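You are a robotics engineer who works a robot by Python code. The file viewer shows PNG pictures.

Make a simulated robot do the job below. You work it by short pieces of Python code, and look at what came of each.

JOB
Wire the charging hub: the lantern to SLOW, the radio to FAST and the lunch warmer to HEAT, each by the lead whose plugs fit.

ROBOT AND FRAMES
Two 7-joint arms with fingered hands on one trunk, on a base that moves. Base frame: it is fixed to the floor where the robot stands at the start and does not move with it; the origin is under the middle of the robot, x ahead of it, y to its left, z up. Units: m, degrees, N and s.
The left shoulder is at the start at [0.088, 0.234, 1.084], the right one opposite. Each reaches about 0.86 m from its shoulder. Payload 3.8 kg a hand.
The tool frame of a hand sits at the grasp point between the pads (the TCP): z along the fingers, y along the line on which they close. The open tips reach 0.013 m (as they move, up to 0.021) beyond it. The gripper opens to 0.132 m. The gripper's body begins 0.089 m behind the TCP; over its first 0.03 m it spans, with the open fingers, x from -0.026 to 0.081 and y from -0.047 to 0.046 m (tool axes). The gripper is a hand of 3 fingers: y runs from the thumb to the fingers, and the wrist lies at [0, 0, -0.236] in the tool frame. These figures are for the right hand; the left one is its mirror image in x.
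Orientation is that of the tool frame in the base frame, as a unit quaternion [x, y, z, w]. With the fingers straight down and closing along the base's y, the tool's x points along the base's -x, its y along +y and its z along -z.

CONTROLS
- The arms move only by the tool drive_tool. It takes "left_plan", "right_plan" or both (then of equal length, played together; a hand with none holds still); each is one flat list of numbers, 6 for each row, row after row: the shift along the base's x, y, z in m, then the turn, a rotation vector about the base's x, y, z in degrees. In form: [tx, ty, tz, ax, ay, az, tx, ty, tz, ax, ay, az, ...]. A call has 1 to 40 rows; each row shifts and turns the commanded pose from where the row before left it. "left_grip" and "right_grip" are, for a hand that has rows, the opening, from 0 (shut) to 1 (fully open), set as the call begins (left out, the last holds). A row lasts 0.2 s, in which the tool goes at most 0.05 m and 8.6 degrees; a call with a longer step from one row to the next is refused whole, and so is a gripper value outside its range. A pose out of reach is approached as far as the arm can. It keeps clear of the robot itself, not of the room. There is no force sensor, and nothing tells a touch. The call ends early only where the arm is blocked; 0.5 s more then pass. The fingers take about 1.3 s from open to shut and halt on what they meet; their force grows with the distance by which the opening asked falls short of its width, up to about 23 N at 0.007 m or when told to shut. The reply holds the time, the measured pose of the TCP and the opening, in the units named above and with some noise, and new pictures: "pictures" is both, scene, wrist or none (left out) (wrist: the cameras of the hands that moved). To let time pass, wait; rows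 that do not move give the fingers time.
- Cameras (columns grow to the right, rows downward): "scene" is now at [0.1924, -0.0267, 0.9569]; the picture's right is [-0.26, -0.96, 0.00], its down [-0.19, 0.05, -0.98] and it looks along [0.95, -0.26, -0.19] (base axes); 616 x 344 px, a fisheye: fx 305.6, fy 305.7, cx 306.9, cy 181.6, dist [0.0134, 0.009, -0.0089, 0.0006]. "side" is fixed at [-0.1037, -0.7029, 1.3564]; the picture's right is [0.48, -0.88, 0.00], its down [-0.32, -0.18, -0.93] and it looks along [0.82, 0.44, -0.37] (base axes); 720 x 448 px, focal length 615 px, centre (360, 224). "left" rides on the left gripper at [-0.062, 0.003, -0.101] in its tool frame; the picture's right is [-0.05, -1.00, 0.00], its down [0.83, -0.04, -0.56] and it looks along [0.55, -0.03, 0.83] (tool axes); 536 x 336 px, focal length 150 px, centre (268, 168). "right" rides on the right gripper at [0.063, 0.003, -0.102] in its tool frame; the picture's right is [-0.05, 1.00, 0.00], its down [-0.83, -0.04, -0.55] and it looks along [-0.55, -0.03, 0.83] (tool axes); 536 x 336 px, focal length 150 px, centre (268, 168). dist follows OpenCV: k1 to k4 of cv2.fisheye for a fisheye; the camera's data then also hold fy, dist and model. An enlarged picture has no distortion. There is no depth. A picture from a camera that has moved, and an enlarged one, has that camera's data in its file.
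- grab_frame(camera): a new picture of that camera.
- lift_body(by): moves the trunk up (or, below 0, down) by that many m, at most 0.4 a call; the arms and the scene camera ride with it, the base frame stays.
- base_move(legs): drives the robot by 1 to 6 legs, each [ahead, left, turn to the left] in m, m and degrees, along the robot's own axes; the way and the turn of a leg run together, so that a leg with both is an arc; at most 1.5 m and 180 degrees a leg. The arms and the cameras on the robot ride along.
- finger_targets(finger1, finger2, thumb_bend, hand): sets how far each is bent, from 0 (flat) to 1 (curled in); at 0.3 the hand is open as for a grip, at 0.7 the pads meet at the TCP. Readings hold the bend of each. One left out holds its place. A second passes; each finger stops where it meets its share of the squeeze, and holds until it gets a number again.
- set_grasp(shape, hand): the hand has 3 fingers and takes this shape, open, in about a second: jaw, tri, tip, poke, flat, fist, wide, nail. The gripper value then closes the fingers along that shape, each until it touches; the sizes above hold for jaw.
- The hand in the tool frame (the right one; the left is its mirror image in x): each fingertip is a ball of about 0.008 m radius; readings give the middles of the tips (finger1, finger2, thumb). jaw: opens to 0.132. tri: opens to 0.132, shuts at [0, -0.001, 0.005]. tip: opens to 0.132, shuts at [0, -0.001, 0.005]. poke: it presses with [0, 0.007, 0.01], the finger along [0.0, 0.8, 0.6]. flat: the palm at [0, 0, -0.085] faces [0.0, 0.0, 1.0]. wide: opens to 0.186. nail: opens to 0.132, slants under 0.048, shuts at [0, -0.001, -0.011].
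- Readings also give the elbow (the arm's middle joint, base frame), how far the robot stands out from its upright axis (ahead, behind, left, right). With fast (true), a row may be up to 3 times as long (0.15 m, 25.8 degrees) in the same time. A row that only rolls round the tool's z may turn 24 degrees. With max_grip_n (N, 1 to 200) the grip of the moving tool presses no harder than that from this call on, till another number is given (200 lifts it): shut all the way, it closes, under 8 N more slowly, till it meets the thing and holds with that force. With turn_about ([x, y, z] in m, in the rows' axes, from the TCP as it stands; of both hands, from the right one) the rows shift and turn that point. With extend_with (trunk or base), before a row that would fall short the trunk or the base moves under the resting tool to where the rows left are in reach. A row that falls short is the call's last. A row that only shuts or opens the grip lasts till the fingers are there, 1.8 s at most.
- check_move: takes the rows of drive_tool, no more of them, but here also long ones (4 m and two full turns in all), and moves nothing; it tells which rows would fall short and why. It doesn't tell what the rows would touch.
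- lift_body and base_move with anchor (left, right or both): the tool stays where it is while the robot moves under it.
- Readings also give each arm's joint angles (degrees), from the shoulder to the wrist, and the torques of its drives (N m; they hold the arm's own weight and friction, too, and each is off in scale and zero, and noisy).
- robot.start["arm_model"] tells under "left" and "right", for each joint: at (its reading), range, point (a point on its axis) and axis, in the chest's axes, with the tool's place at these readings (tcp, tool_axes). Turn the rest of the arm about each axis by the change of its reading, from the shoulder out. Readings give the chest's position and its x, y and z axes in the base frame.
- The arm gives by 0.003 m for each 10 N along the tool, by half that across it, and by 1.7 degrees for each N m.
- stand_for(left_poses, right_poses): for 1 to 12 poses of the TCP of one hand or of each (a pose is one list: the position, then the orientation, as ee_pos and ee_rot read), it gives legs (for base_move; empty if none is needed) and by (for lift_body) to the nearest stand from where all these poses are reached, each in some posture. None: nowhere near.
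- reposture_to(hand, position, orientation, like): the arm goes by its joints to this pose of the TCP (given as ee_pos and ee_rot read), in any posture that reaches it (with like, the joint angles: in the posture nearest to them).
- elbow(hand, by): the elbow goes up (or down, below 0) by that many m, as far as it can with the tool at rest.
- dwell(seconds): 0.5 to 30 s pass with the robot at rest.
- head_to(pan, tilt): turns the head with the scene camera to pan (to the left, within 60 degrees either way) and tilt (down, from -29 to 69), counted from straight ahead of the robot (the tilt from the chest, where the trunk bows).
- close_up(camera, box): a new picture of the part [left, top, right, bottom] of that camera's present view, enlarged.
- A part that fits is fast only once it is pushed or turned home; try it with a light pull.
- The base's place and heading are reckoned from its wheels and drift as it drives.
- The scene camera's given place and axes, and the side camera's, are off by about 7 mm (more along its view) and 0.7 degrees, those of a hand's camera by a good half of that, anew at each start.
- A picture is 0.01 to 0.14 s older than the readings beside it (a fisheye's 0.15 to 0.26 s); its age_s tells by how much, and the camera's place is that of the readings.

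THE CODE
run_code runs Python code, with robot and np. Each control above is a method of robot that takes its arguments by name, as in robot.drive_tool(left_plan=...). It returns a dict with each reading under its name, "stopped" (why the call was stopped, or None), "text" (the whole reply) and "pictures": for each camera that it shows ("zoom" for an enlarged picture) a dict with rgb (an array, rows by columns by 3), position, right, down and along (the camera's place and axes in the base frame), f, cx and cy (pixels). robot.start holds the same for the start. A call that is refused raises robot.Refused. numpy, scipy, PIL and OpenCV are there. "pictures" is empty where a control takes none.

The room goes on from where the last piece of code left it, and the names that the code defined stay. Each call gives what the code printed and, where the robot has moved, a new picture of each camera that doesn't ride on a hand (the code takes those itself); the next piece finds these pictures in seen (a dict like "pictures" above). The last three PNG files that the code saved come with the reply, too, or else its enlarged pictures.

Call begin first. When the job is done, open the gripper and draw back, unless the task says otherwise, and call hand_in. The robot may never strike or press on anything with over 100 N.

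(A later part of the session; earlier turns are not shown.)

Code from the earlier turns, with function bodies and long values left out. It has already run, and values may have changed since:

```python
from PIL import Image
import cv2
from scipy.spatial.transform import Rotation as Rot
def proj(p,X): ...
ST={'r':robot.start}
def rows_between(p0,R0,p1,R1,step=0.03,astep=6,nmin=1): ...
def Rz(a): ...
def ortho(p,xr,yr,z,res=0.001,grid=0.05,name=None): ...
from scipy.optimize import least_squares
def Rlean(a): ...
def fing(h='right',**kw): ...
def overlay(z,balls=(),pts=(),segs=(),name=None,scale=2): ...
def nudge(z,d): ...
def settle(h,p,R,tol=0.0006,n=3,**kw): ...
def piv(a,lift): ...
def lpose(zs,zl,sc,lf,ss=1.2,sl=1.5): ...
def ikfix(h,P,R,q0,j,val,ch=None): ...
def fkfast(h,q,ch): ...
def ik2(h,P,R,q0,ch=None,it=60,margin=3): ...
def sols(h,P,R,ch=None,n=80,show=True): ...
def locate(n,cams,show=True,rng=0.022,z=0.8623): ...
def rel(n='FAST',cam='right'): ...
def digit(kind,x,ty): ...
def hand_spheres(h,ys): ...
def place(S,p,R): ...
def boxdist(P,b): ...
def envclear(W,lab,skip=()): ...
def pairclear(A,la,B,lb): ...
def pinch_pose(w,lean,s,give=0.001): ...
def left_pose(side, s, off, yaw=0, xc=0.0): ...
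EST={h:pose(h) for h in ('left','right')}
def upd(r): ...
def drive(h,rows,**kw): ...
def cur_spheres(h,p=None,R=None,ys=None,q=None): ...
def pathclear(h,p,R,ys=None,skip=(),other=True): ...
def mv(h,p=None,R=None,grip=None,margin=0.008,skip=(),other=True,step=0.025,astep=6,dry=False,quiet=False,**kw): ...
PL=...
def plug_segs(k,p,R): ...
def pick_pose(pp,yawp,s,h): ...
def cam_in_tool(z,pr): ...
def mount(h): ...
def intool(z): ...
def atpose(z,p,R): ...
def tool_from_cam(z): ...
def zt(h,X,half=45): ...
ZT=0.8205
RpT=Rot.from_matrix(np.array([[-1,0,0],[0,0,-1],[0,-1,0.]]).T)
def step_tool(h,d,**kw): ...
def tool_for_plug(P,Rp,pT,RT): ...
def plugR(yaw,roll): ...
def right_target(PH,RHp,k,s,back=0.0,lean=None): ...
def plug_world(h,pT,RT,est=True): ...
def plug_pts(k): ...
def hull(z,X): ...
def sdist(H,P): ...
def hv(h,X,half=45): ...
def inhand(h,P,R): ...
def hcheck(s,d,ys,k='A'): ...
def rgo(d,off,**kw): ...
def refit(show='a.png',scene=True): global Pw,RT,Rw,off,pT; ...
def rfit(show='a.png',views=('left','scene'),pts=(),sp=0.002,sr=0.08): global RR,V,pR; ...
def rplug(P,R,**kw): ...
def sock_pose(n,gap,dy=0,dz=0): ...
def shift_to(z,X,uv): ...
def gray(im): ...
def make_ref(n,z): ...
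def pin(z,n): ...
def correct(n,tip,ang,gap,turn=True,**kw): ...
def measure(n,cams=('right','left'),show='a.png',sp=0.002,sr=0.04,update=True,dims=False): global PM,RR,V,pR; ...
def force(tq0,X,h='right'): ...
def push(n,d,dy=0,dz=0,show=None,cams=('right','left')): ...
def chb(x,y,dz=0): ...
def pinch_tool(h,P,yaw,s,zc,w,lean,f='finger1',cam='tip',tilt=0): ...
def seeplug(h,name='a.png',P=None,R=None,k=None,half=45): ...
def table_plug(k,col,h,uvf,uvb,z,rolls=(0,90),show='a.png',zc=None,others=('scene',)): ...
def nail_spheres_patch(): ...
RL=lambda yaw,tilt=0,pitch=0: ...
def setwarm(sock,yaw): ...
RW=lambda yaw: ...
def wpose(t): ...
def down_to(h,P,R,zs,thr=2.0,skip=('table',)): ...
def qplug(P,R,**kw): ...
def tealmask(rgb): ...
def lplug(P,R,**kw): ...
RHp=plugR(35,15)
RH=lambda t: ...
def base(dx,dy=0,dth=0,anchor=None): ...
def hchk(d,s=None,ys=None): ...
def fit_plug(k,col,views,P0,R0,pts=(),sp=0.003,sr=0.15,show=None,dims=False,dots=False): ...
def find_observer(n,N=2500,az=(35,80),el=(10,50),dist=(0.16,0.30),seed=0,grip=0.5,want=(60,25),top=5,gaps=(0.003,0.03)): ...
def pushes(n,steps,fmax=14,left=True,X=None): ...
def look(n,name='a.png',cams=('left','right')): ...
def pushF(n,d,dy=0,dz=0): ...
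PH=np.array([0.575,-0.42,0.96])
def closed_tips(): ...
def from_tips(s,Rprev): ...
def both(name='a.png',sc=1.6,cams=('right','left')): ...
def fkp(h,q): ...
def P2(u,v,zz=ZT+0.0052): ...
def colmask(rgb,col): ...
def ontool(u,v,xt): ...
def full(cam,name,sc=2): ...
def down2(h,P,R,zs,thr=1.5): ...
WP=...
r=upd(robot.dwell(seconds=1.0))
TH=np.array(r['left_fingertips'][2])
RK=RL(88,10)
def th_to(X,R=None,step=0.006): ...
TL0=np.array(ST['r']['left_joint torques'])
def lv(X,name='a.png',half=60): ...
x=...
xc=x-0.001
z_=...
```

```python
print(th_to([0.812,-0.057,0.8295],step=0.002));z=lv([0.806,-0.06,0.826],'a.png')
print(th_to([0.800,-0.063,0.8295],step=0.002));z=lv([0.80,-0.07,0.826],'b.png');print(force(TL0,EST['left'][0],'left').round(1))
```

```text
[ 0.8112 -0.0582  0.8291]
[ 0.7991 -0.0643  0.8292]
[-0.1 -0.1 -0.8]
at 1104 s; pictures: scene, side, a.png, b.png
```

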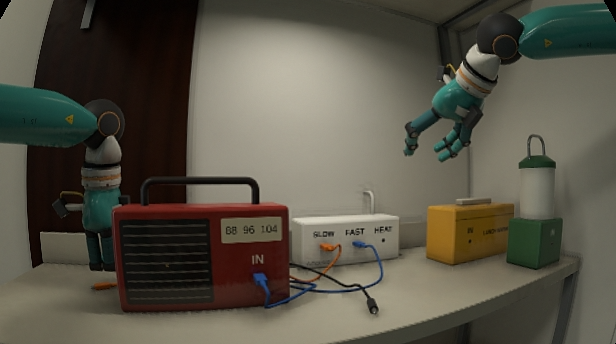

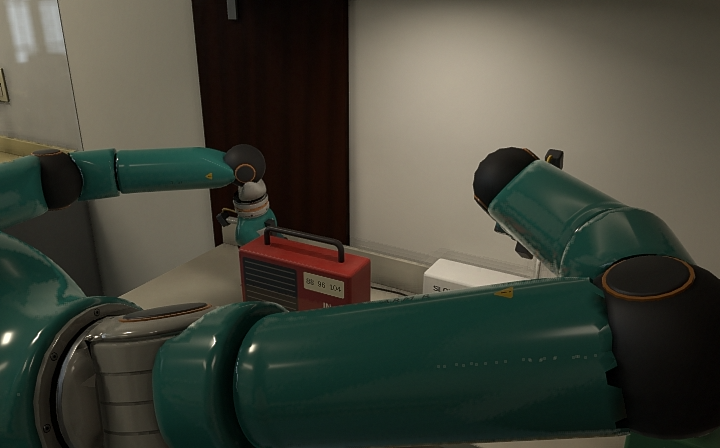

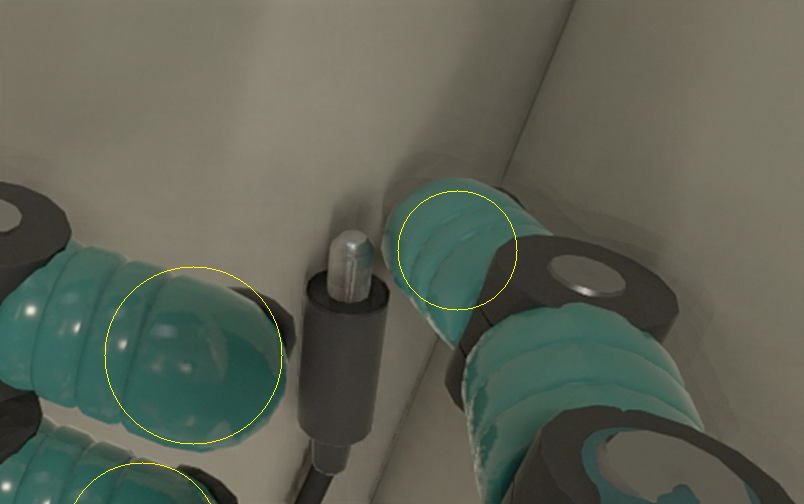

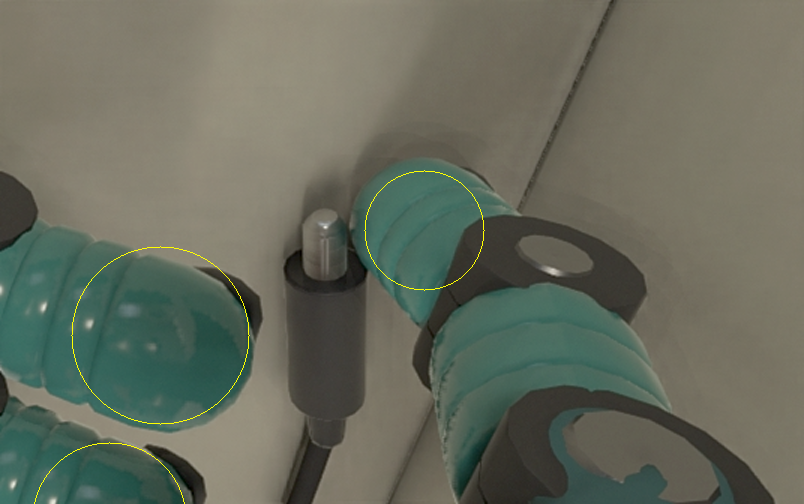

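```python
th_to([0.803,-0.064,0.8297],step=0.002)
RK=RL(65,10);print(th_to([0.803,-0.080,0.8297],step=0.003))
print(th_to([0.782,-0.080,0.8297],step=0.003));z=lv([0.775,-0.08,0.826],'a.png')
print(th_to([0.763,-0.078,0.8297],step=0.003));z=lv([0.755,-0.08,0.826],'b.png');print(force(TL0,EST['left'][0],'left').round(1))
g=full('left','c.png',1.6)
```

```text
[ 0.8021 -0.0808  0.8291]
[ 0.7806 -0.0806  0.8294]
[ 0.7619 -0.0789  0.829 ]
[ 0.  -0.2 -1.4]
at 1114 s; pictures: scene, side, a.png, b.png, c.png
```

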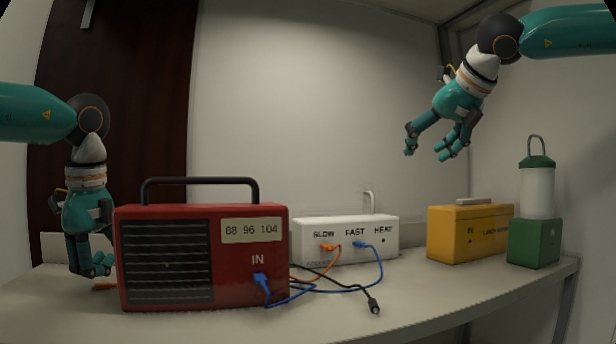

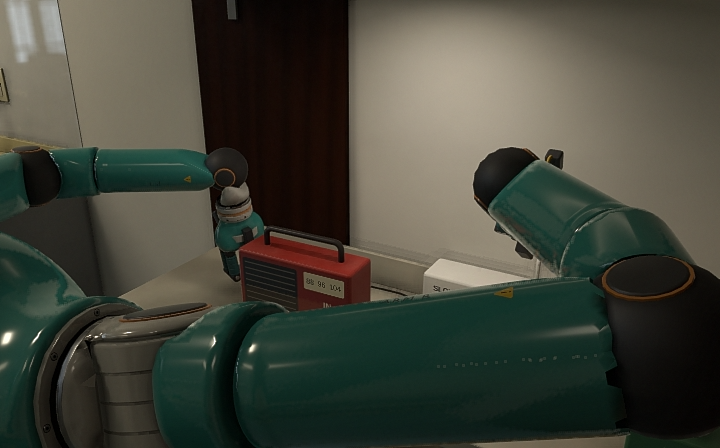

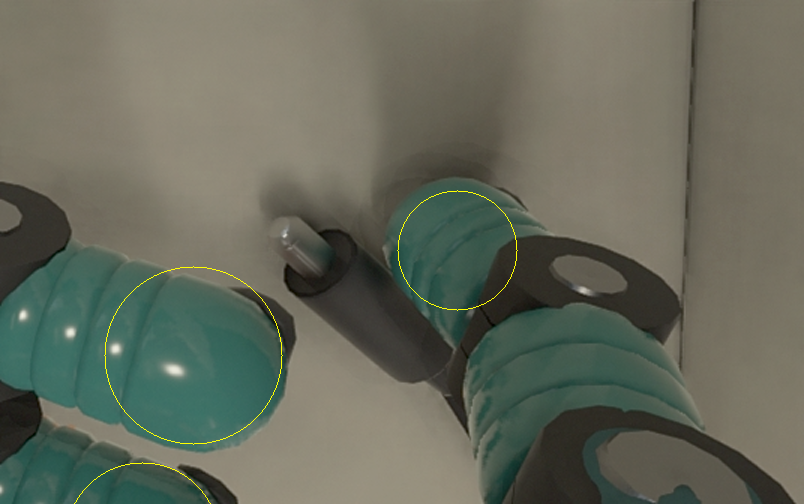

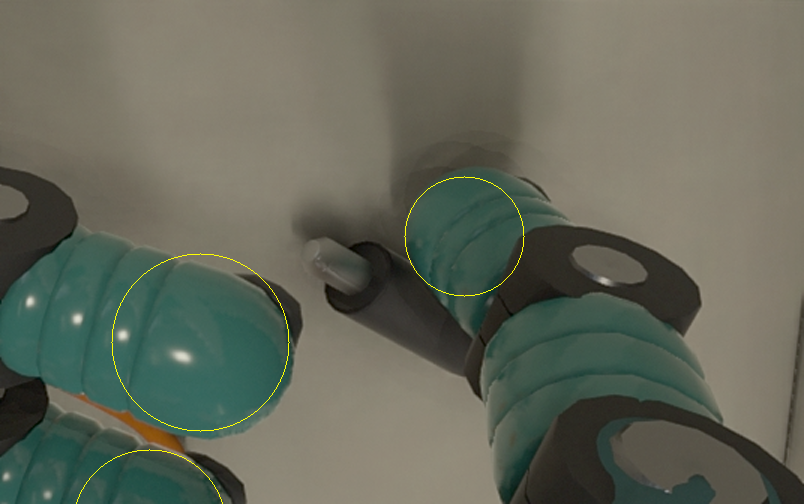

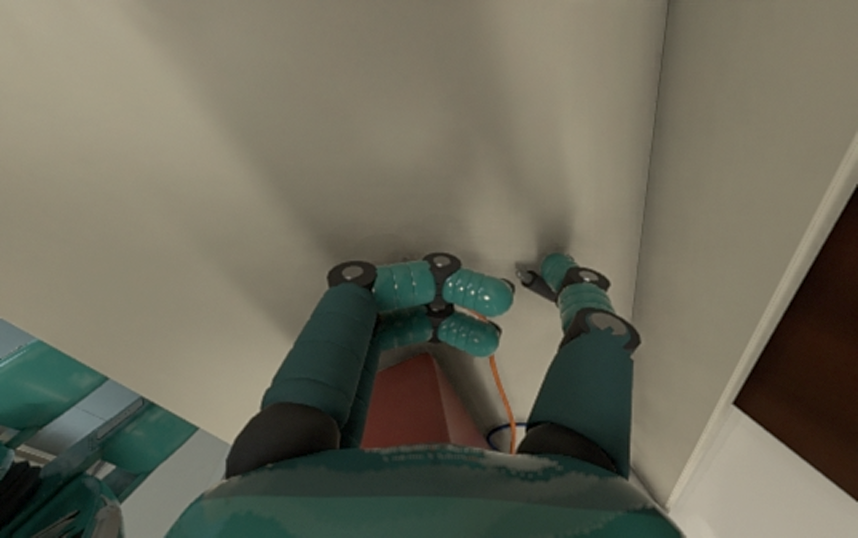

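```python
RK=RL(50,10);th_to([0.778,-0.083,0.8297],step=0.004);th_to([0.782,-0.101,0.8297],step=0.004)
print(th_to([0.757,-0.104,0.8297],step=0.003));print(force(TL0,EST['left'][0],'left').round(1))
th_to([0.762,-0.104,0.835],step=0.003);th_to([0.765,-0.08,0.89],step=0.012)
RK=RL(88,5);th_to([0.79,-0.06,0.93],step=0.012)
z=hv('left',[0.75,-0.085,0.826],70);ortho(z,(0.67,0.82),(-0.16,-0.02),ZT+0.0052,res=0.0002,grid=0.02,name='a.png');g=full('left','c.png',1.6)
```

```text
[ 0.7558 -0.104   0.8294]
[ 0.2 -0.2 -0.7]
at 1128 s; pictures: scene, side, a.png, c.png
```

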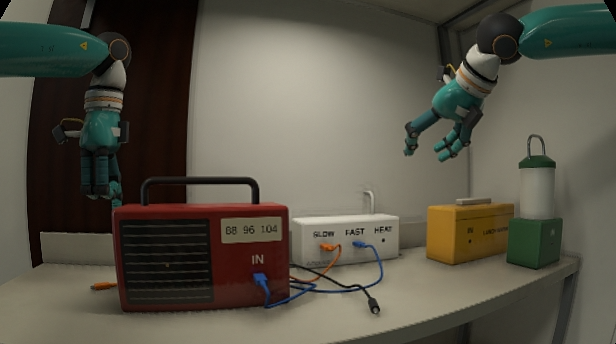

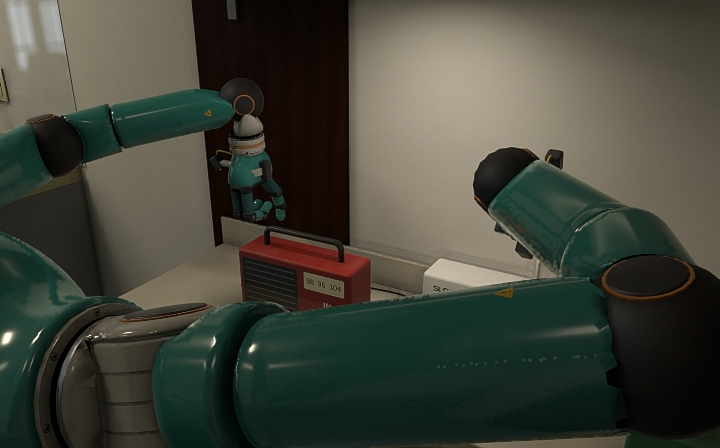

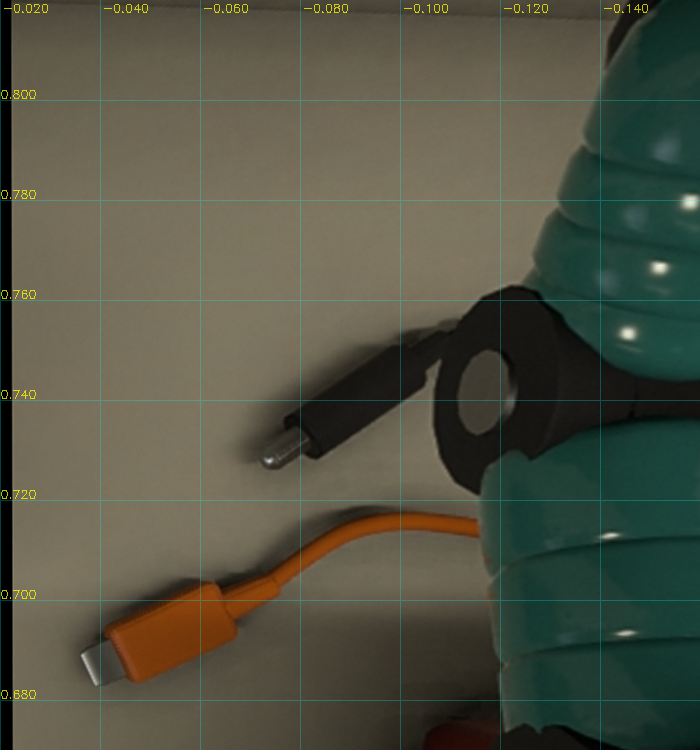

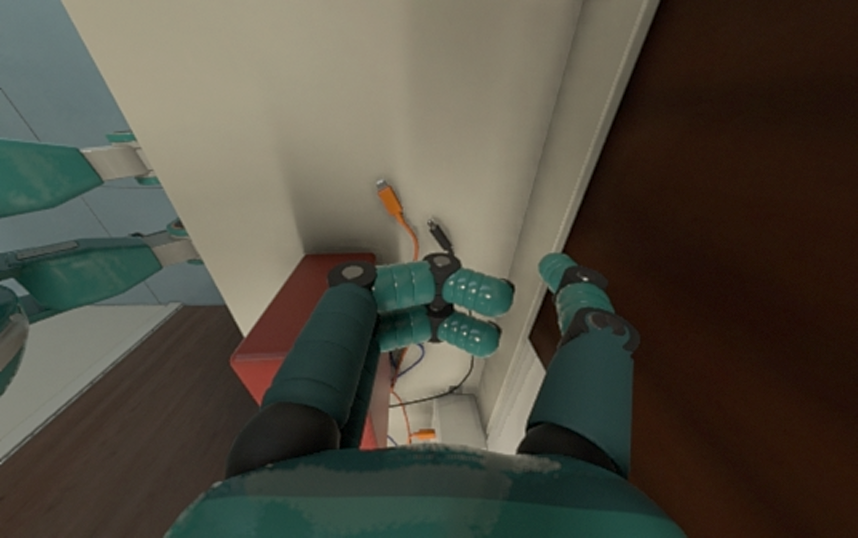

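```python
RK=RL(75,8);th_to([0.7155,-0.066,0.89],step=0.015);th_to([0.7155,-0.068,0.84],step=0.01);th_to([0.7155,-0.069,0.8300],step=0.004)
z=lv([0.735,-0.08,0.826],'a.png')
th_to([0.722,-0.076,0.8297],step=0.002);print(th_to([0.738,-0.074,0.8297],step=0.002));z=lv([0.745,-0.08,0.826],'b.png')
th_to([0.734,-0.074,0.836],step=0.003);th_to([0.735,-0.07,0.89],step=0.012)
RK=RL(88,0);th_to([0.79,-0.09,0.91],step=0.012)
z=hv('left',[0.75,-0.085,0.826],70);ortho(z,(0.67,0.82),(-0.16,-0.02),ZT+0.0052,res=0.0002,grid=0.02,name='c.png');
```

```text
[ 0.7376 -0.0744  0.8279]
at 1144 s; pictures: scene, side, a.png, b.png, c.png
```

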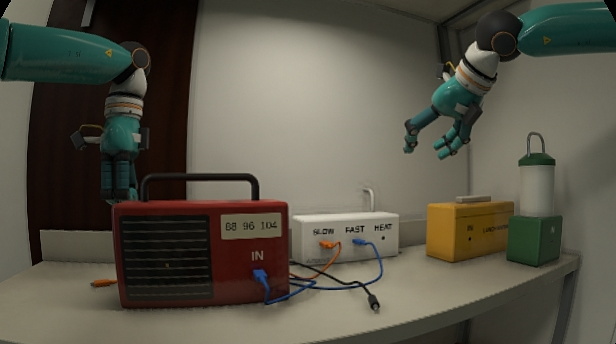

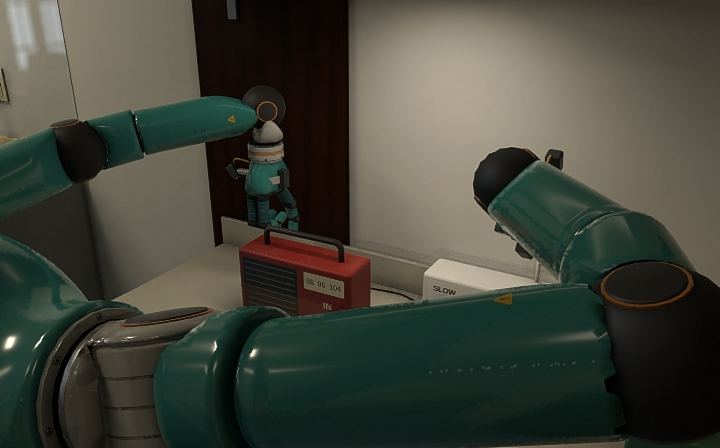

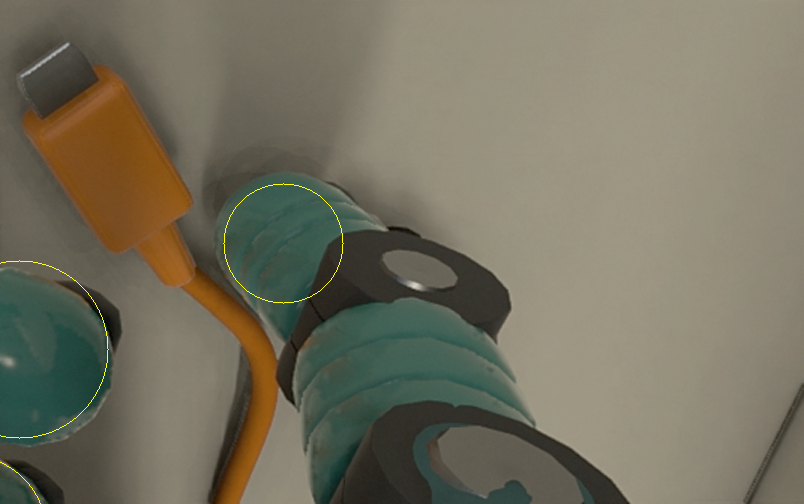

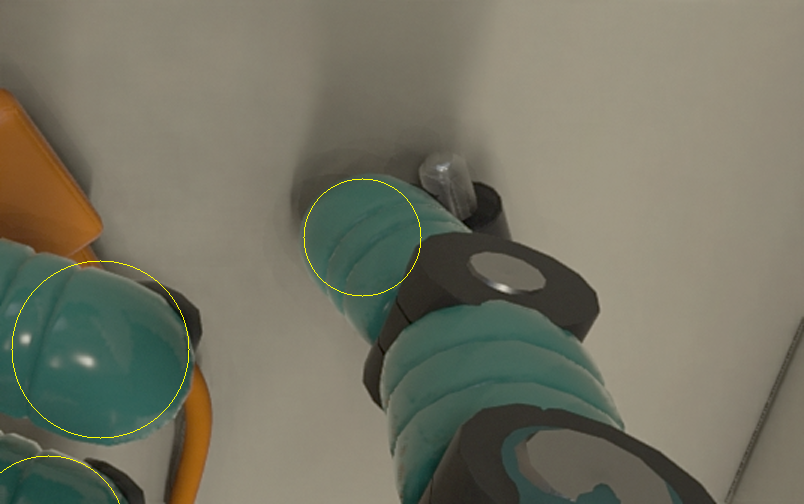

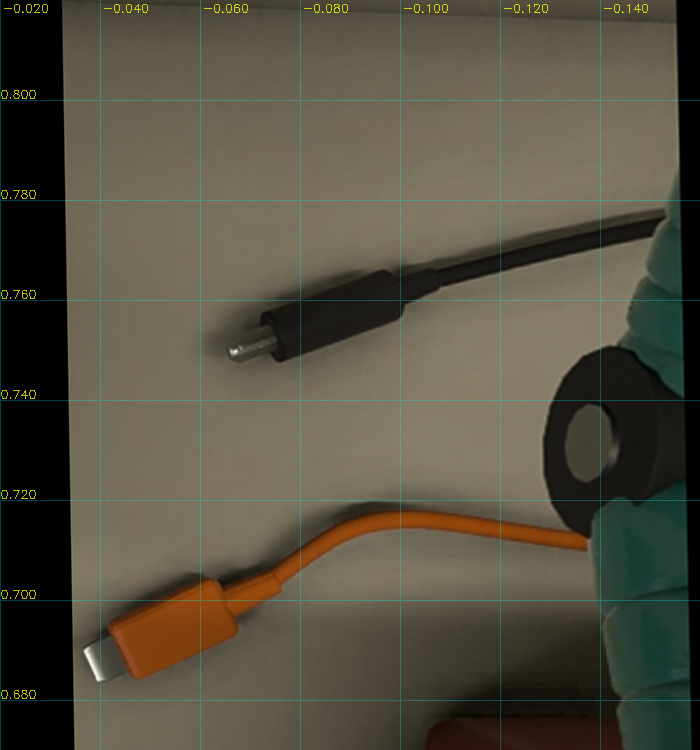

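```python
mv('left',[0.715,-0.04,0.935],RL(100),quiet=True,margin=-0.02)
r=upd(robot.set_grasp(shape='jaw',hand='left'));r=drive('left',[[0]*6]*6,left_grip=0.16,max_grip_n=4);print(r['left_fingertips'])
Pw=np.array([0.7528,-0.0742,ZT+0.0052]);yw=108.0;Rw=plugR(yw,0)
Pt,Rt=pick_pose(Pw,yw,-0.0128,0.0085)
mv('left',[Pt[0]-0.003,Pt[1]+0.015,0.91],Rt,quiet=True);mv('left',[Pt[0],Pt[1],0.85],Rt,skip=('table',),margin=0.001);upd(robot.dwell(seconds=0.5))
seeplug('left','a.png');
```

```text
[[-0.0121, 0.0179, 0.0051], [0.0128, 0.0177, 0.0048], [0.0002, -0.0192, 0.0034]]
left [ 0.7563 -0.0854  0.8502] err [-0.5  1.   0.2] [ 0.3 -0.4 -0.3] open 0.0192 q [115, 28, -71, 36, -93, 92, 50] {'upstand': (7, 'th', 1.0), 'wall': (22, 'th', 1.0)}
at 1152 s; pictures: scene, side, a.png
```

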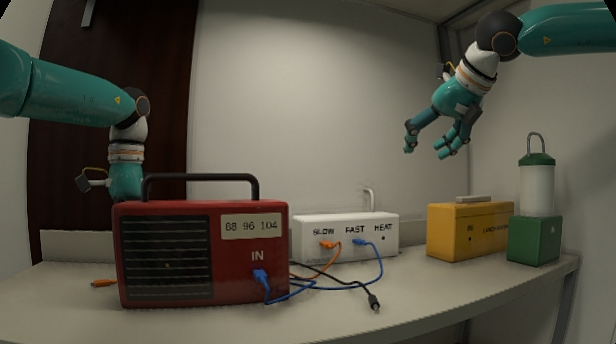

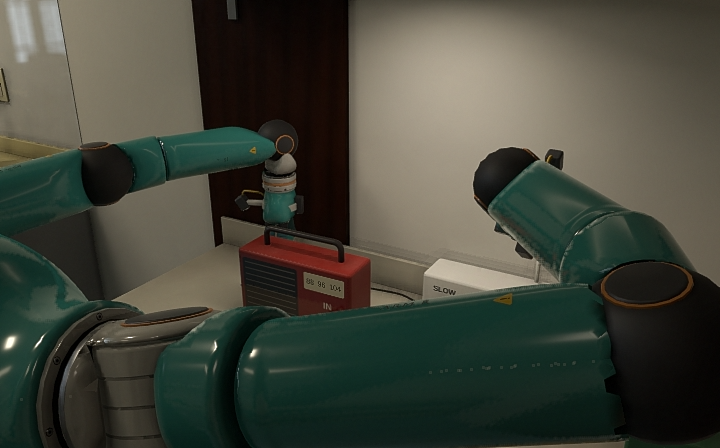

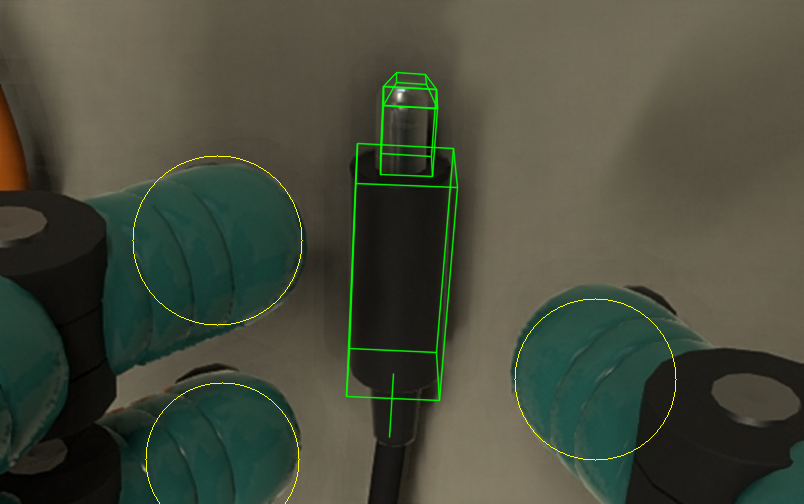

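```python
Pw=Pw+Rw.apply([-0.001,0.0003,0]);Pt,Rt=pick_pose(Pw,yw,-0.0128,0.0085)
down2('left',Pt,Rt,[0.843,0.837,0.835,0.8345,0.834],thr=1.0)
r=drive('left',[[0]*6]*2,left_grip=0.10,max_grip_n=4);r=drive('left',[[0]*6]*4,left_grip=0.04,max_grip_n=4);print(r['left_opening'])
pT,RT=inhand('left',Pw,Rw)
p0,R0=EST['left'];drive('left',rows_between(p0,R0,np.array([0.746,-0.05,p0[2]]),RL(100),0.005,2));p0,R0=EST['left']
drive('left',rows_between(p0,R0,np.array([0.744,-0.012,p0[2]]),RL(92),0.005,2));r=upd(robot.dwell(seconds=0.5));print(r['left_opening'],r['left_ee_pos'])
Pw,Rw=plug_world('left',pT,RT)
r=drive('left',[[0]*6]*3,left_grip=0.19)
drive('left',[[0,0,0.01,0,0,0]]*3);mv('left',[0.715,-0.01,0.92],quiet=True)
r=upd(robot.set_grasp(shape='nail',hand='left'));r=drive('left',[[0]*6]*5,left_grip=0.16,max_grip_n=5)
Pw[2]=ZT+0.0055;Pt,Rt=pick_pose(Pw,92,-0.0125,0.0085)
mv('left',[Pt[0],Pt[1],0.845],Rt,skip=('table',),margin=0.003);upd(robot.dwell(seconds=0.5))
z=hv('left',Pw+Rw.apply([-0.01,0,0]),45);seeplug('left','a.png');print(Pw)
```

```text
0.837 [0.7567, -0.088, 0.8373] [0. 0. 0.]
   0.835 [0.7572, -0.0872, 0.8342] [ 0.2  0.  -0.1]
   0.8345 [0.7572, -0.0873, 0.8343] [0.2 0.  0.1]
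   0.834 [0.7573, -0.0873, 0.8341] [-0.3 -0.2 -2.6]
0.0102
0.0093 [0.7425, -0.0129, 0.8351]
left [ 0.7424 -0.0116  0.8441] err [-0.8  0.3 -0.9] [0.1 0.1 0.1] open 0.0215 q [110, 42, -70, 52, -92, 92, 36] {'upstand': (18, 'th', 1.0)}
[0.7428 0.0006 0.826 ]
at 1174 s; pictures: scene, side, a.png
```

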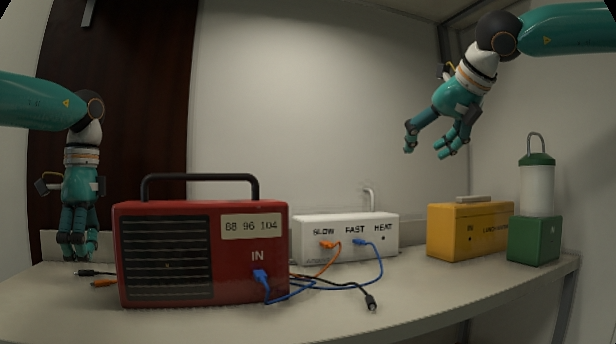

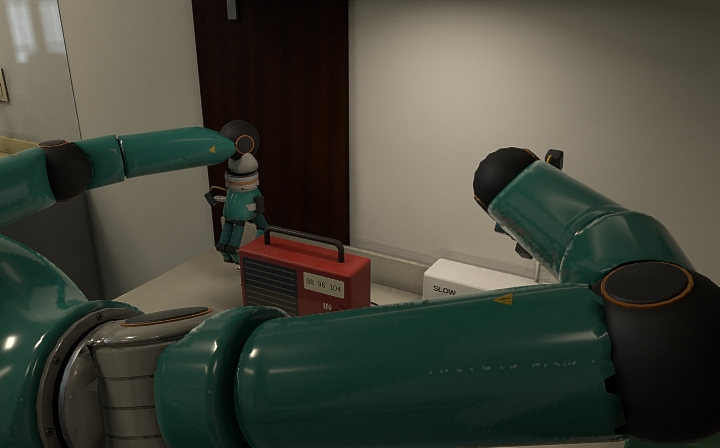

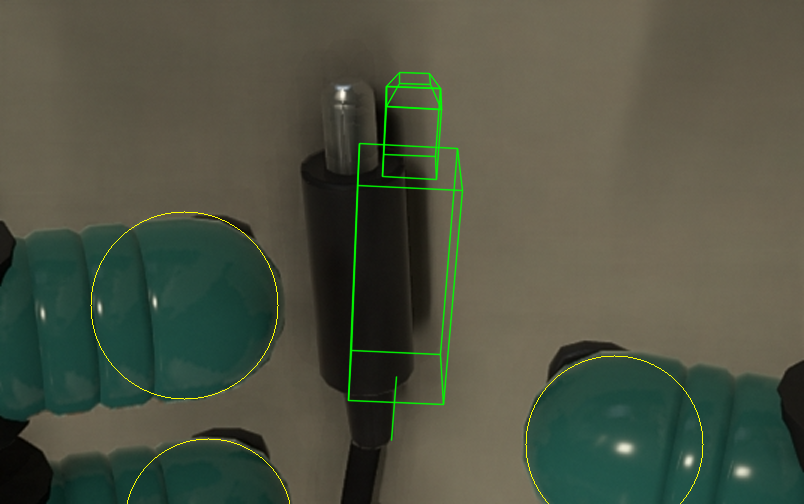

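```python
fr=P2(352,168);bk=P2(367,375);yw=np.degrees(np.arctan2(*(fr-bk)[[1,0]]));print(fr,bk,yw,np.linalg.norm(fr-bk))
c=(fr+bk)/2;Rw=plugR(yw,0);Pw=c+Rw.apply([0.013,0,0]);Pt,Rt=pick_pose(Pw,yw,-0.0130,0.0085);Pt+=Rw.apply([0,0.0008,0])
down2('left',Pt,Rt,[0.835,0.826,0.821,0.8185,0.8175,0.8165,0.8155])
pT,RT=inhand('left',Pw,Rw);seeplug('left','a.png')
r=drive('left',[[0]*6],left_grip=0.0,max_grip_n=5);r=upd(robot.dwell(seconds=0.7));print(r['left_opening'],(np.array(r['left_fingertips'])*1000).round(1).tolist(),r['left_ee_pos'])
r=drive('left',[[0,0,0.008,0,0,0]]*3);r=drive('left',[[0,0,0.008,0,0,0]]*2,left_grip=0.0,max_grip_n=7);r=upd(robot.dwell(seconds=0.5));print(r['left_opening'],(np.array(r['left_fingertips'])*1000).round(1).tolist())
Pw,Rw=plug_world('left',pT,RT);seeplug('left','b.png');
```

```text
[ 0.7369 -0.0003  0.8257] [ 0.7405 -0.0256  0.8257] 98.02581767243214 0.025614049696320477
   0.826 [0.7379, -0.0137, 0.8258] [0. 0. 0.]
   0.821 [0.7391, -0.0138, 0.8203] [-0.2  0.1  1.1]
   0.8185 [0.739, -0.0142, 0.8185] [-0.  -0.   0.7]
   0.8175 [0.7372, -0.0134, 0.8182] [0.1 0.3 0. ]
   0.8165 [0.738, -0.0142, 0.8161] [ 0.1 -0.1 -1.3]
   0.8155 [0.738, -0.0142, 0.8163] [ 0.8  0.8 -3.3]
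0.0081 [[-12.6, 10.8, -11.1], [12.2, 11.0, -10.3], [-0.2, -13.4, -12.4]] [0.7377, -0.0133, 0.8165]
0.0056 [[-12.6, 10.8, -11.1], [12.5, 9.6, -10.4], [-0.3, -12.9, -12.3]]
at 1185 s; pictures: scene, side, a.png, b.png
```

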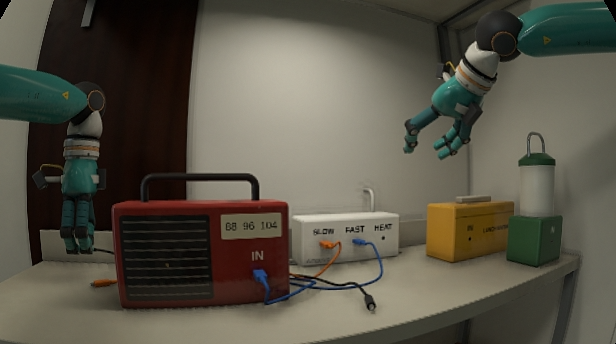

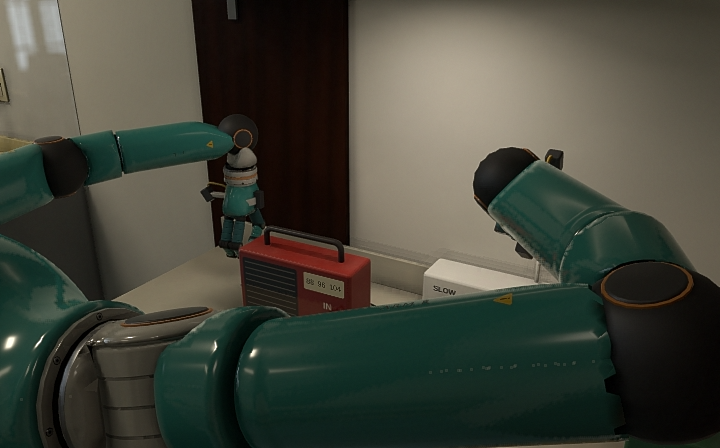

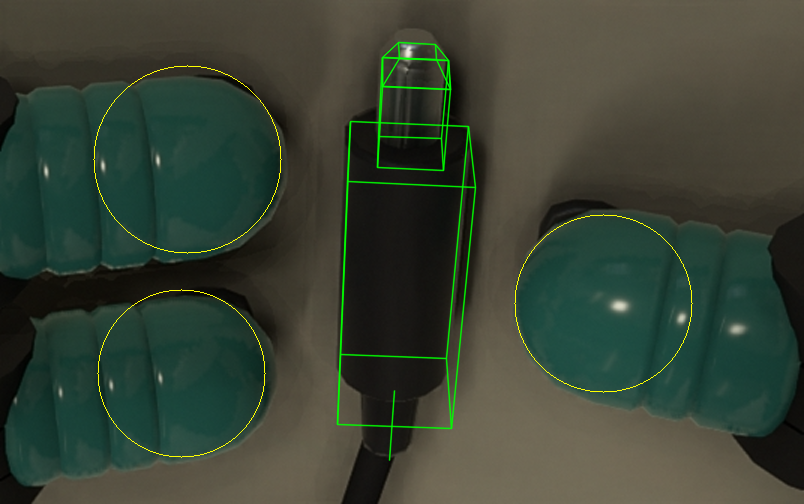

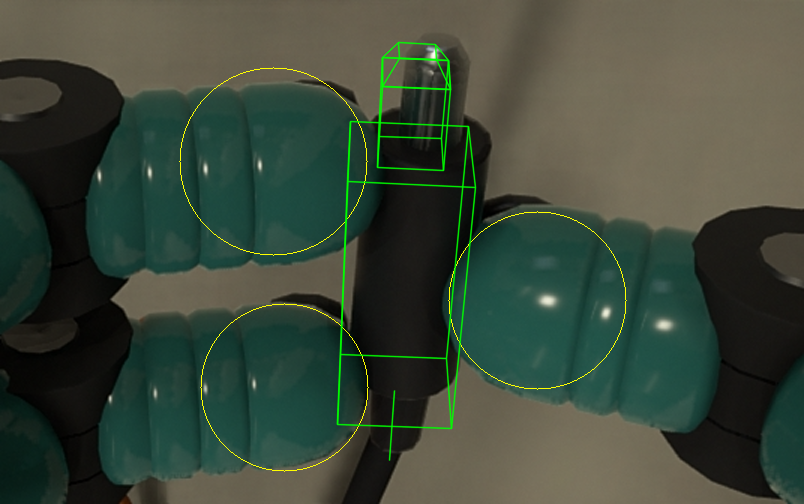

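```python
for p,R in WP[:3]:
    r=mv('left',p,R,step=0.02,astep=5,quiet=True)
r=mv('left',[0.70,-0.36,1.01],RL(75,25,-25),step=0.02,astep=5)
upd(robot.dwell(seconds=0.5));Pw,Rw=plug_world('left',pT,RT);g=full('left','b.png',1.6)
print(pT,RT.as_matrix().round(2),Pw,Rw.as_euler('ZYX',degrees=True))
def fit_round(k,views,P0,R0,pts=(),sp=0.003,sr=0.15,show=None,dims=False,dots=True,bands=(2.5,1.6,1.0,0.6)):
    m0=dict(PL[k]);nv=len(views);DK=('L','W','sl')
    img=[];
    for z,sg in views:
        a=cv2.GaussianBlur(z['rgb'].astype(np.float32),(0,0),0.8);tm=cv2.morphologyEx(tealmask(z['rgb']).astype(np.uint8),cv2.MORPH_OPEN,np.ones((3,3),np.uint8))
        img.append((np.sqrt(a+4),tm.astype(np.float32)))
    def unpack(x):
        if dims:
            for j,kk in enumerate(DK): PL[k][kk]=m0[kk]+x[6+3*nv+j]
        return P0+x[:3],Rot.from_rotvec(x[3:6])*R0,[nudge(z,np.r_[x[6+3*i:9+3*i],0,0,0]) for i,(z,sg) in enumerate(views)]
    def hulls(z,P,R): return [hull(z,P+R.apply(X)) for X in plug_pts(k)]
    data=[]
    def select(x,band):
        P,R,Z=unpack(x);data.clear()
        for z,(A,tm) in zip(Z,img):
            sc=((P-z['position'])@z['along'])/z['f']*1000;H=hulls(z,P,R);E=[];Id=[];Wt=[]
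            for j,h in enumerate(H):
                e=np.roll(h,-1,0)-h;L=np.linalg.norm(e,axis=1);cum=np.r_[0,np.cumsum(L)];t=np.arange(0,cum[-1],0.5/sc);i=np.searchsorted(cum,t,side='right')-1
                Q=h[i]+e[i]*((t-cum[i])/np.maximum(L[i],1e-9))[:,None];N=np.c_[e[i,1],-e[i,0]]/np.maximum(L[i],1e-9)[:,None];N*=np.sign(((Q-h.mean(0))*N).sum(1))[:,None]
                ok=np.ones(len(Q),bool)
                for j2,h2 in enumerate(H):
                    if j2!=j: ok&=sdist(h2,Q)*sc>0.35
                if j==1:
                    t0,t1=proj(z,P),proj(z,P+R.apply([-PL[k]['L']-PL[k]['rl']+0.002,0,0]));ok&=(Q-t1)@(t1-t0)<0
                ok&=(Q[:,0]>4)&(Q[:,1]>4)&(Q[:,0]<A.shape[1]-4)&(Q[:,1]<A.shape[0]-4)
                Q,N=Q[ok],N[ok]
                if len(Q)==0: continue
                b=(band if j==0 else min(band,1.5))/sc;s=np.arange(-b-2,b+2.01,0.5);XY=(Q[:,None]+s[None,:,None]*N[:,None]-0.5).astype(np.float32)
                pr=cv2.remap(A,XY[...,0],XY[...,1],cv2.INTER_LINEAR,borderMode=cv2.BORDER_REPLICATE);tt=cv2.remap(tm,XY[...,0],XY[...,1],cv2.INTER_LINEAR,borderMode=cv2.BORDER_REPLICATE)
                d=pr[:,6:]-pr[:,:-6];sm=s[3:-3];G=d.mean(2) if j<2 else np.linalg.norm(d,axis=2)/1.73
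                if j<2: G=G*(pr[:,:-6].max(2)<np.sqrt(85))
                ii=(G*np.exp(-0.5*(sm/(1.3*b))**2)).argmax(1);ar=np.arange(len(Q));gm=G[ar,ii]
                tl=np.array([tt[a_,max(0,i_-3):i_+10].max() for a_,i_ in zip(ar,ii)])
                good=(gm>(0.8 if j<2 else 0.55))&(tl<0.5)&(ii>0)&(ii<len(sm)-1)
                a_,b_,c_=G[ar,np.clip(ii-1,0,None)],gm,G[ar,np.clip(ii+1,None,len(sm)-1)];sub=0.5*(a_-c_)/np.minimum(a_-2*b_+c_,-1e-6)
                E.append((Q+N*(sm[ii]+0.5*np.clip(sub,-1,1))[:,None])[good]);Id.append(np.full(good.sum(),j));Wt.append(np.minimum(gm/1.5,1)[good]*(1,0.6,0.8)[j])
            data.append((np.vstack(E),np.concatenate(Id),np.concatenate(Wt),sc) if E else (np.zeros((0,2)),np.zeros(0,int),np.zeros(0),sc))
    def f(x,fs):
        P,R,Z=unpack(x);out=[]
        for z,(E,Id,Wt,sc) in zip(Z,data):
            if len(E)==0: continue
            H=hulls(z,P,R);d=np.zeros(len(E))
            for j in range(3):
                if (Id==j).any(): d[Id==j]=sdist(H[j],E[Id==j])*sc
            out+=list(Wt*np.sign(d)*np.sqrt(np.log1p((d/fs)**2))*0.6)
        for i,X,u,v in pts: out+=list((proj(Z[i],P+R.apply(X))-[u,v])*data[i][3]/0.1)
        out+=list(x[:3]/sp)+list(x[3:6]/sr)+[x[3:6]@R0.apply([1,0,0])/0.003]
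        for i,(z,sg) in enumerate(views): out+=list(x[6+3*i:9+3*i]/max(sg,1e-5))
        if dims: out+=list(x[6+3*nv:]/0.001)
        return np.array(out)
    x=np.zeros(6+3*nv+(3 if dims else 0));xs=np.full(len(x),0.001);xs[3:6]=0.05
    for band in bands: select(x,band);x=least_squares(f,x,args=(band*0.3,),x_scale=xs,max_nfev=10).x
    P,R,Z=unpack(x)
    if dims: print('dims',{kk:round(PL[k][kk]*1000,2) for kk in DK});PL[k]['T']=PL[k]['W']
    if show:
        ims=[]
        for z,(E,Id,Wt,sc) in zip(Z,data):
            z=dict(z);z['rgb']=(255*(z['rgb']/255.)**0.65).astype(np.uint8);im=overlay(z,scale=1.5)
            for h in hulls(z,P,R): cv2.polylines(im,[(h*1.5*8).astype(np.int32)],True,(0,255,255),1,cv2.LINE_AA,3)
            for c in E: im[int(c[1]*1.5),int(c[0]*1.5)-1:int(c[0]*1.5)+1]=(255,0,0)
            c=(proj(z,P+R.apply([-0.012,0,0]))*1.5).astype(int);hh=250;x0=int(np.clip(c[0]-hh,0,im.shape[1]-2*hh));y0=int(np.clip(c[1]-hh,0,im.shape[0]-2*hh))
            ims.append(im[y0:y0+2*hh,x0:x0+2*hh])
        Image.fromarray(np.hstack(ims)).save(show)
    return P,R,[x[6+3*i:9+3*i] for i in range(nv)]
_fit_plug=fit_plug
def fit_plug(k,col,views,P0,R0,**kw):
    return fit_round(k,views,P0,R0,**kw) if k=='K' else _fit_plug(k,col,views,P0,R0,**kw)
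P_,R_,_=fit_plug('K','black',[(hv('left',Pw+Rw.apply([-0.01,0,0]),45),0)],Pw,Rw,show='a.png',sp=0.002,sr=0.05)
print(inhand('left',P_,R_)[0],(Rw.inv()*R_).as_rotvec(degrees=True))
```

```text
left [ 0.7015 -0.3593  1.009 ] err [ 1.5  0.7 -1. ] [ 0.1 -0.1  0.2] open 0.0054 q [126, 18, -62, 53, -95, 75, 42] {}
[-0.0134 -0.0008 -0.0099] [[-1.    0.01 -0.  ]
 [ 0.01  1.    0.  ]
 [ 0.    0.   -1.  ]] [ 0.7035 -0.3442  1.0148] [ 66.217   16.6277 -25.1645]
[-0.0149 -0.0025 -0.0088] [ 0.0025 -2.7925 -2.5322]
at 1193 s; pictures: scene, side, b.png, a.png
```

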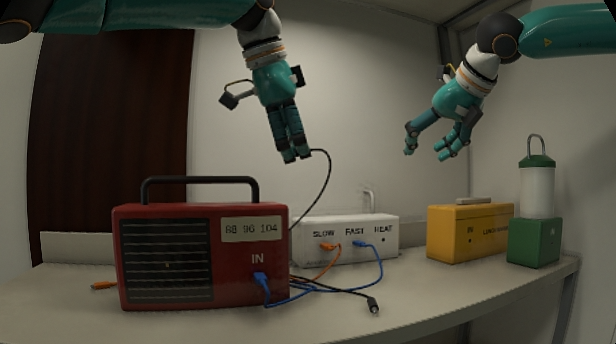

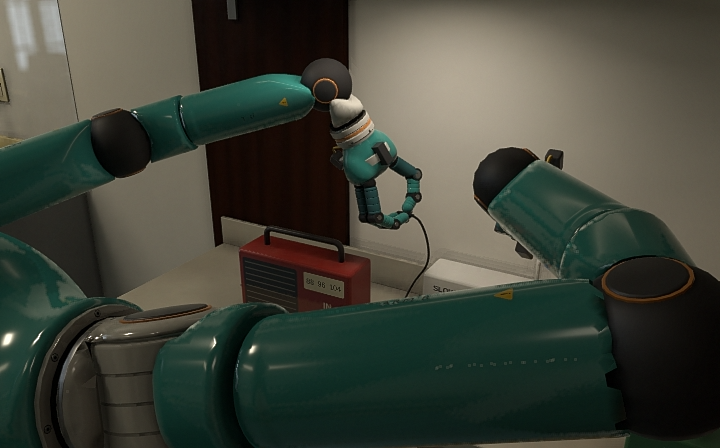

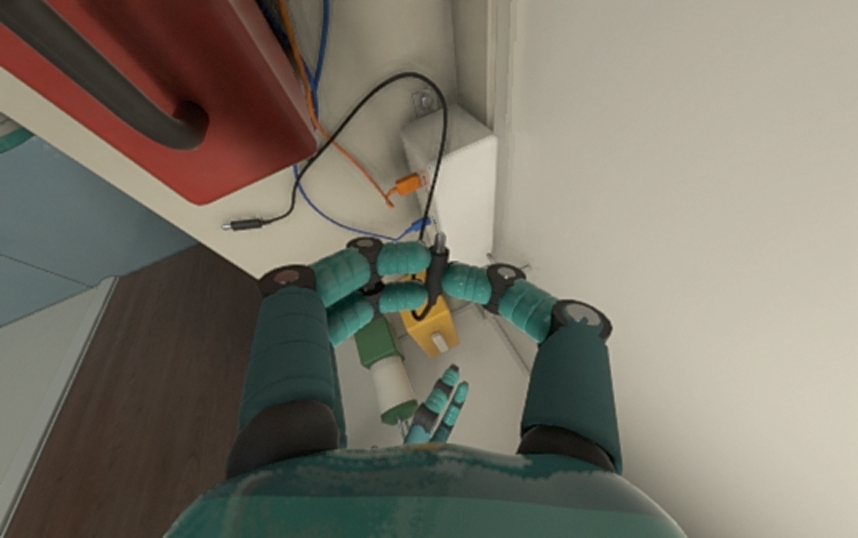

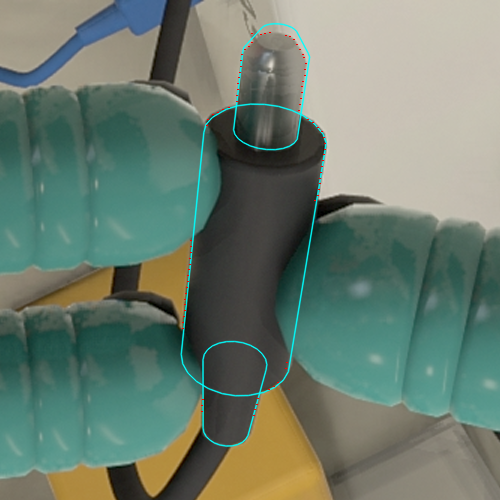

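```python
pT,RT=inhand('left',P_,R_);pT=np.array([-0.0145,-0.0022,-0.0075]);RT=RpT*Rot.from_rotvec([0,-2.5,0],degrees=True)
print(plug_world('left',pT,RT)[1].as_euler('ZYX',degrees=True))
lplug([0.63,-0.42,1.0],plugR(45,62),step=0.02,astep=5)
lplug([0.585,-0.42,0.97],plugR(35,50),step=0.02,astep=5)
mv('right',[0.685,-0.60,1.04],Rz(0)*Rlean(55))
base(-0.133,-0.022,0,anchor='left')
lplug(PH,RHp,step=0.02,astep=5)
upd(robot.dwell(seconds=0.5));print(ST['r']['left_opening'],ST['r']['left_elbow'],ST['r']['right_elbow'],ST['r']['right_joint angles'])
```

```text
[63.6302 15.3605 64.1419]
left [ 0.622  -0.432   0.9936] err [ 0.8 -0.2  1. ] [0.1 0.2 0.1] open 0.0054 q [131, 10, -68, 59, -99, 76, 36] {}
left [ 0.5749 -0.4294  0.965 ] err [-0.2  1.9  1.8] [ 0.   0.1 -0. ] open 0.0053 q [122, 20, -70, 87, -111, 65, 46] {}
right [ 0.6848 -0.6003  1.0379] err [-0.2 -0.3 -2.1] [-0.3  0.1 -0.3] open 0.052 q [100, 110, -67, 114, -108, 44, -45] {}
base [-0.0578, -0.2043, 0.3] [0.66, 0.28, 0.308, 0.615] L [0.5736, -0.43, 0.9648] R [0.5498, -0.6216, 1.0385]
left [ 0.5683 -0.435   0.9561] err [ 1.3 -1.  -0.4] [-0.3  0.  -0.1] open 0.0047 q [97, 24, -61, 84, -150, 31, 45] {}
0.0047 [0.3362, 0.0315, 0.9821] [0.0827, -0.737, 1.1696] [100.1, 110.5, -66.8, 113.8, -108.4, 44.0, -44.6]
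at 1203 s; pictures: scene, side
```

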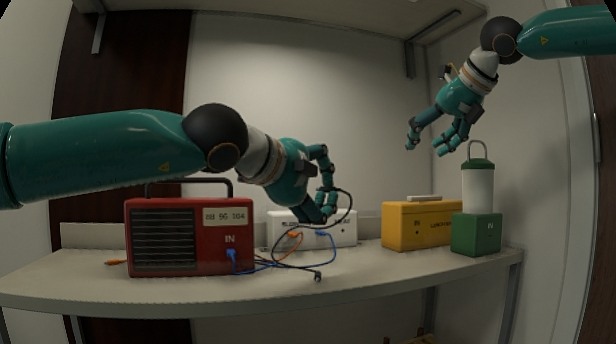

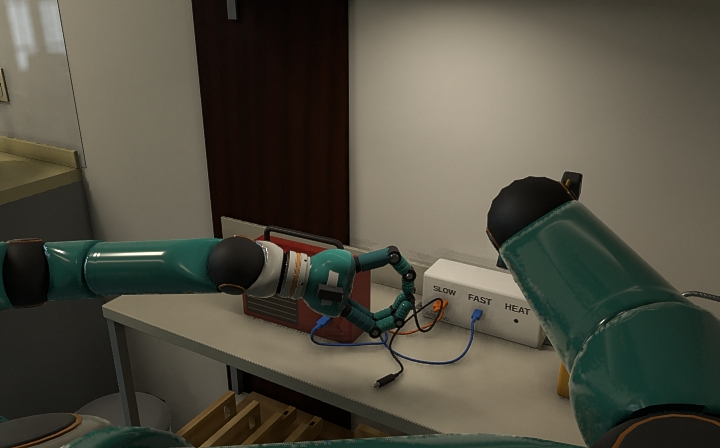

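```python
r=drive('left',[[0]*6],left_grip=0.0,max_grip_n=5)
KP='K';COL='black';SP=-0.019
mv('right',[0.62,-0.56,1.04],Rz(5)*Rlean(55),quiet=True);upd(robot.elbow(hand='right',by=-0.07))
P_,R_=right_target(PH,RHp,'K',SP,0.06);mv('right',P_+[0,-0.03,0.04],R_,quiet=True,margin=0.0);mv('right',P_+[0,-0.005,0.012],R_,margin=0.0)
r=drive('right',[[0]*6],right_grip=0.4,max_grip_n=200)
fing(finger1=0.585,finger2=0.45,thumb_bend=0.625);fing(finger1=0.585,finger2=0.45,thumb_bend=0.625)
V,T=refit();print(ST['r']['left_opening'],(np.array(ST['r']['left_fingertips'])*1000).round(1).tolist())
Pw,Rw,off=fit_round('K',V,Pw,Rw,show='a.png',sp=0.001,sr=0.05,dims=True,bands=(1.2,0.8,0.6));pT,RT=inhand('left',Pw,Rw);print(pT*1000,np.array(off)*1000)
both('b.png',1.5)
```

```text
right [ 0.5147 -0.4723  1.0024] err [0.6 0.8 2.9] [-0.1 -0.2 -0.2] open 0.0521 q [39, 95, -4, 113, -69, 35, -62] {}
right bend [0.58, 0.45, 0.62] tips [[11.7, 28.0, 4.7], [-12.0, 49.6, 5.3], [0.1, -22.7, 3.7]]
right bend [0.58, 0.45, 0.62] tips [[11.7, 28.0, 4.7], [-12.0, 49.6, 5.3], [0.1, -22.7, 3.7]]
in left [-14.7  -2.6  -7.2] [-0.  -2.4  2.2] offs [[-0.0, 0.0, -0.0], [1.0, -0.2, 1.2], [0.5, 0.4, 1.6]]
right tips in plug frame [[-78.2, -24.7, 37.2], [-93.4, -32.0, 9.9], [-70.3, 25.3, 49.5]]
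0.0046 [[-13.1, 8.9, -11.3], [12.5, 9.6, -10.4], [0.1, -13.0, -11.4]]
dims {'L': np.float64(25.98), 'W': np.float64(10.67), 'sl': np.float64(8.91)}
[-14.6108  -2.5667  -7.1597] [[-0.0001  0.     -0.0001]
 [ 1.1619 -0.2653  0.7285]
 [ 0.2724  0.1352  1.6607]]
at 1211 s; pictures: scene, side, a.png, b.png
```

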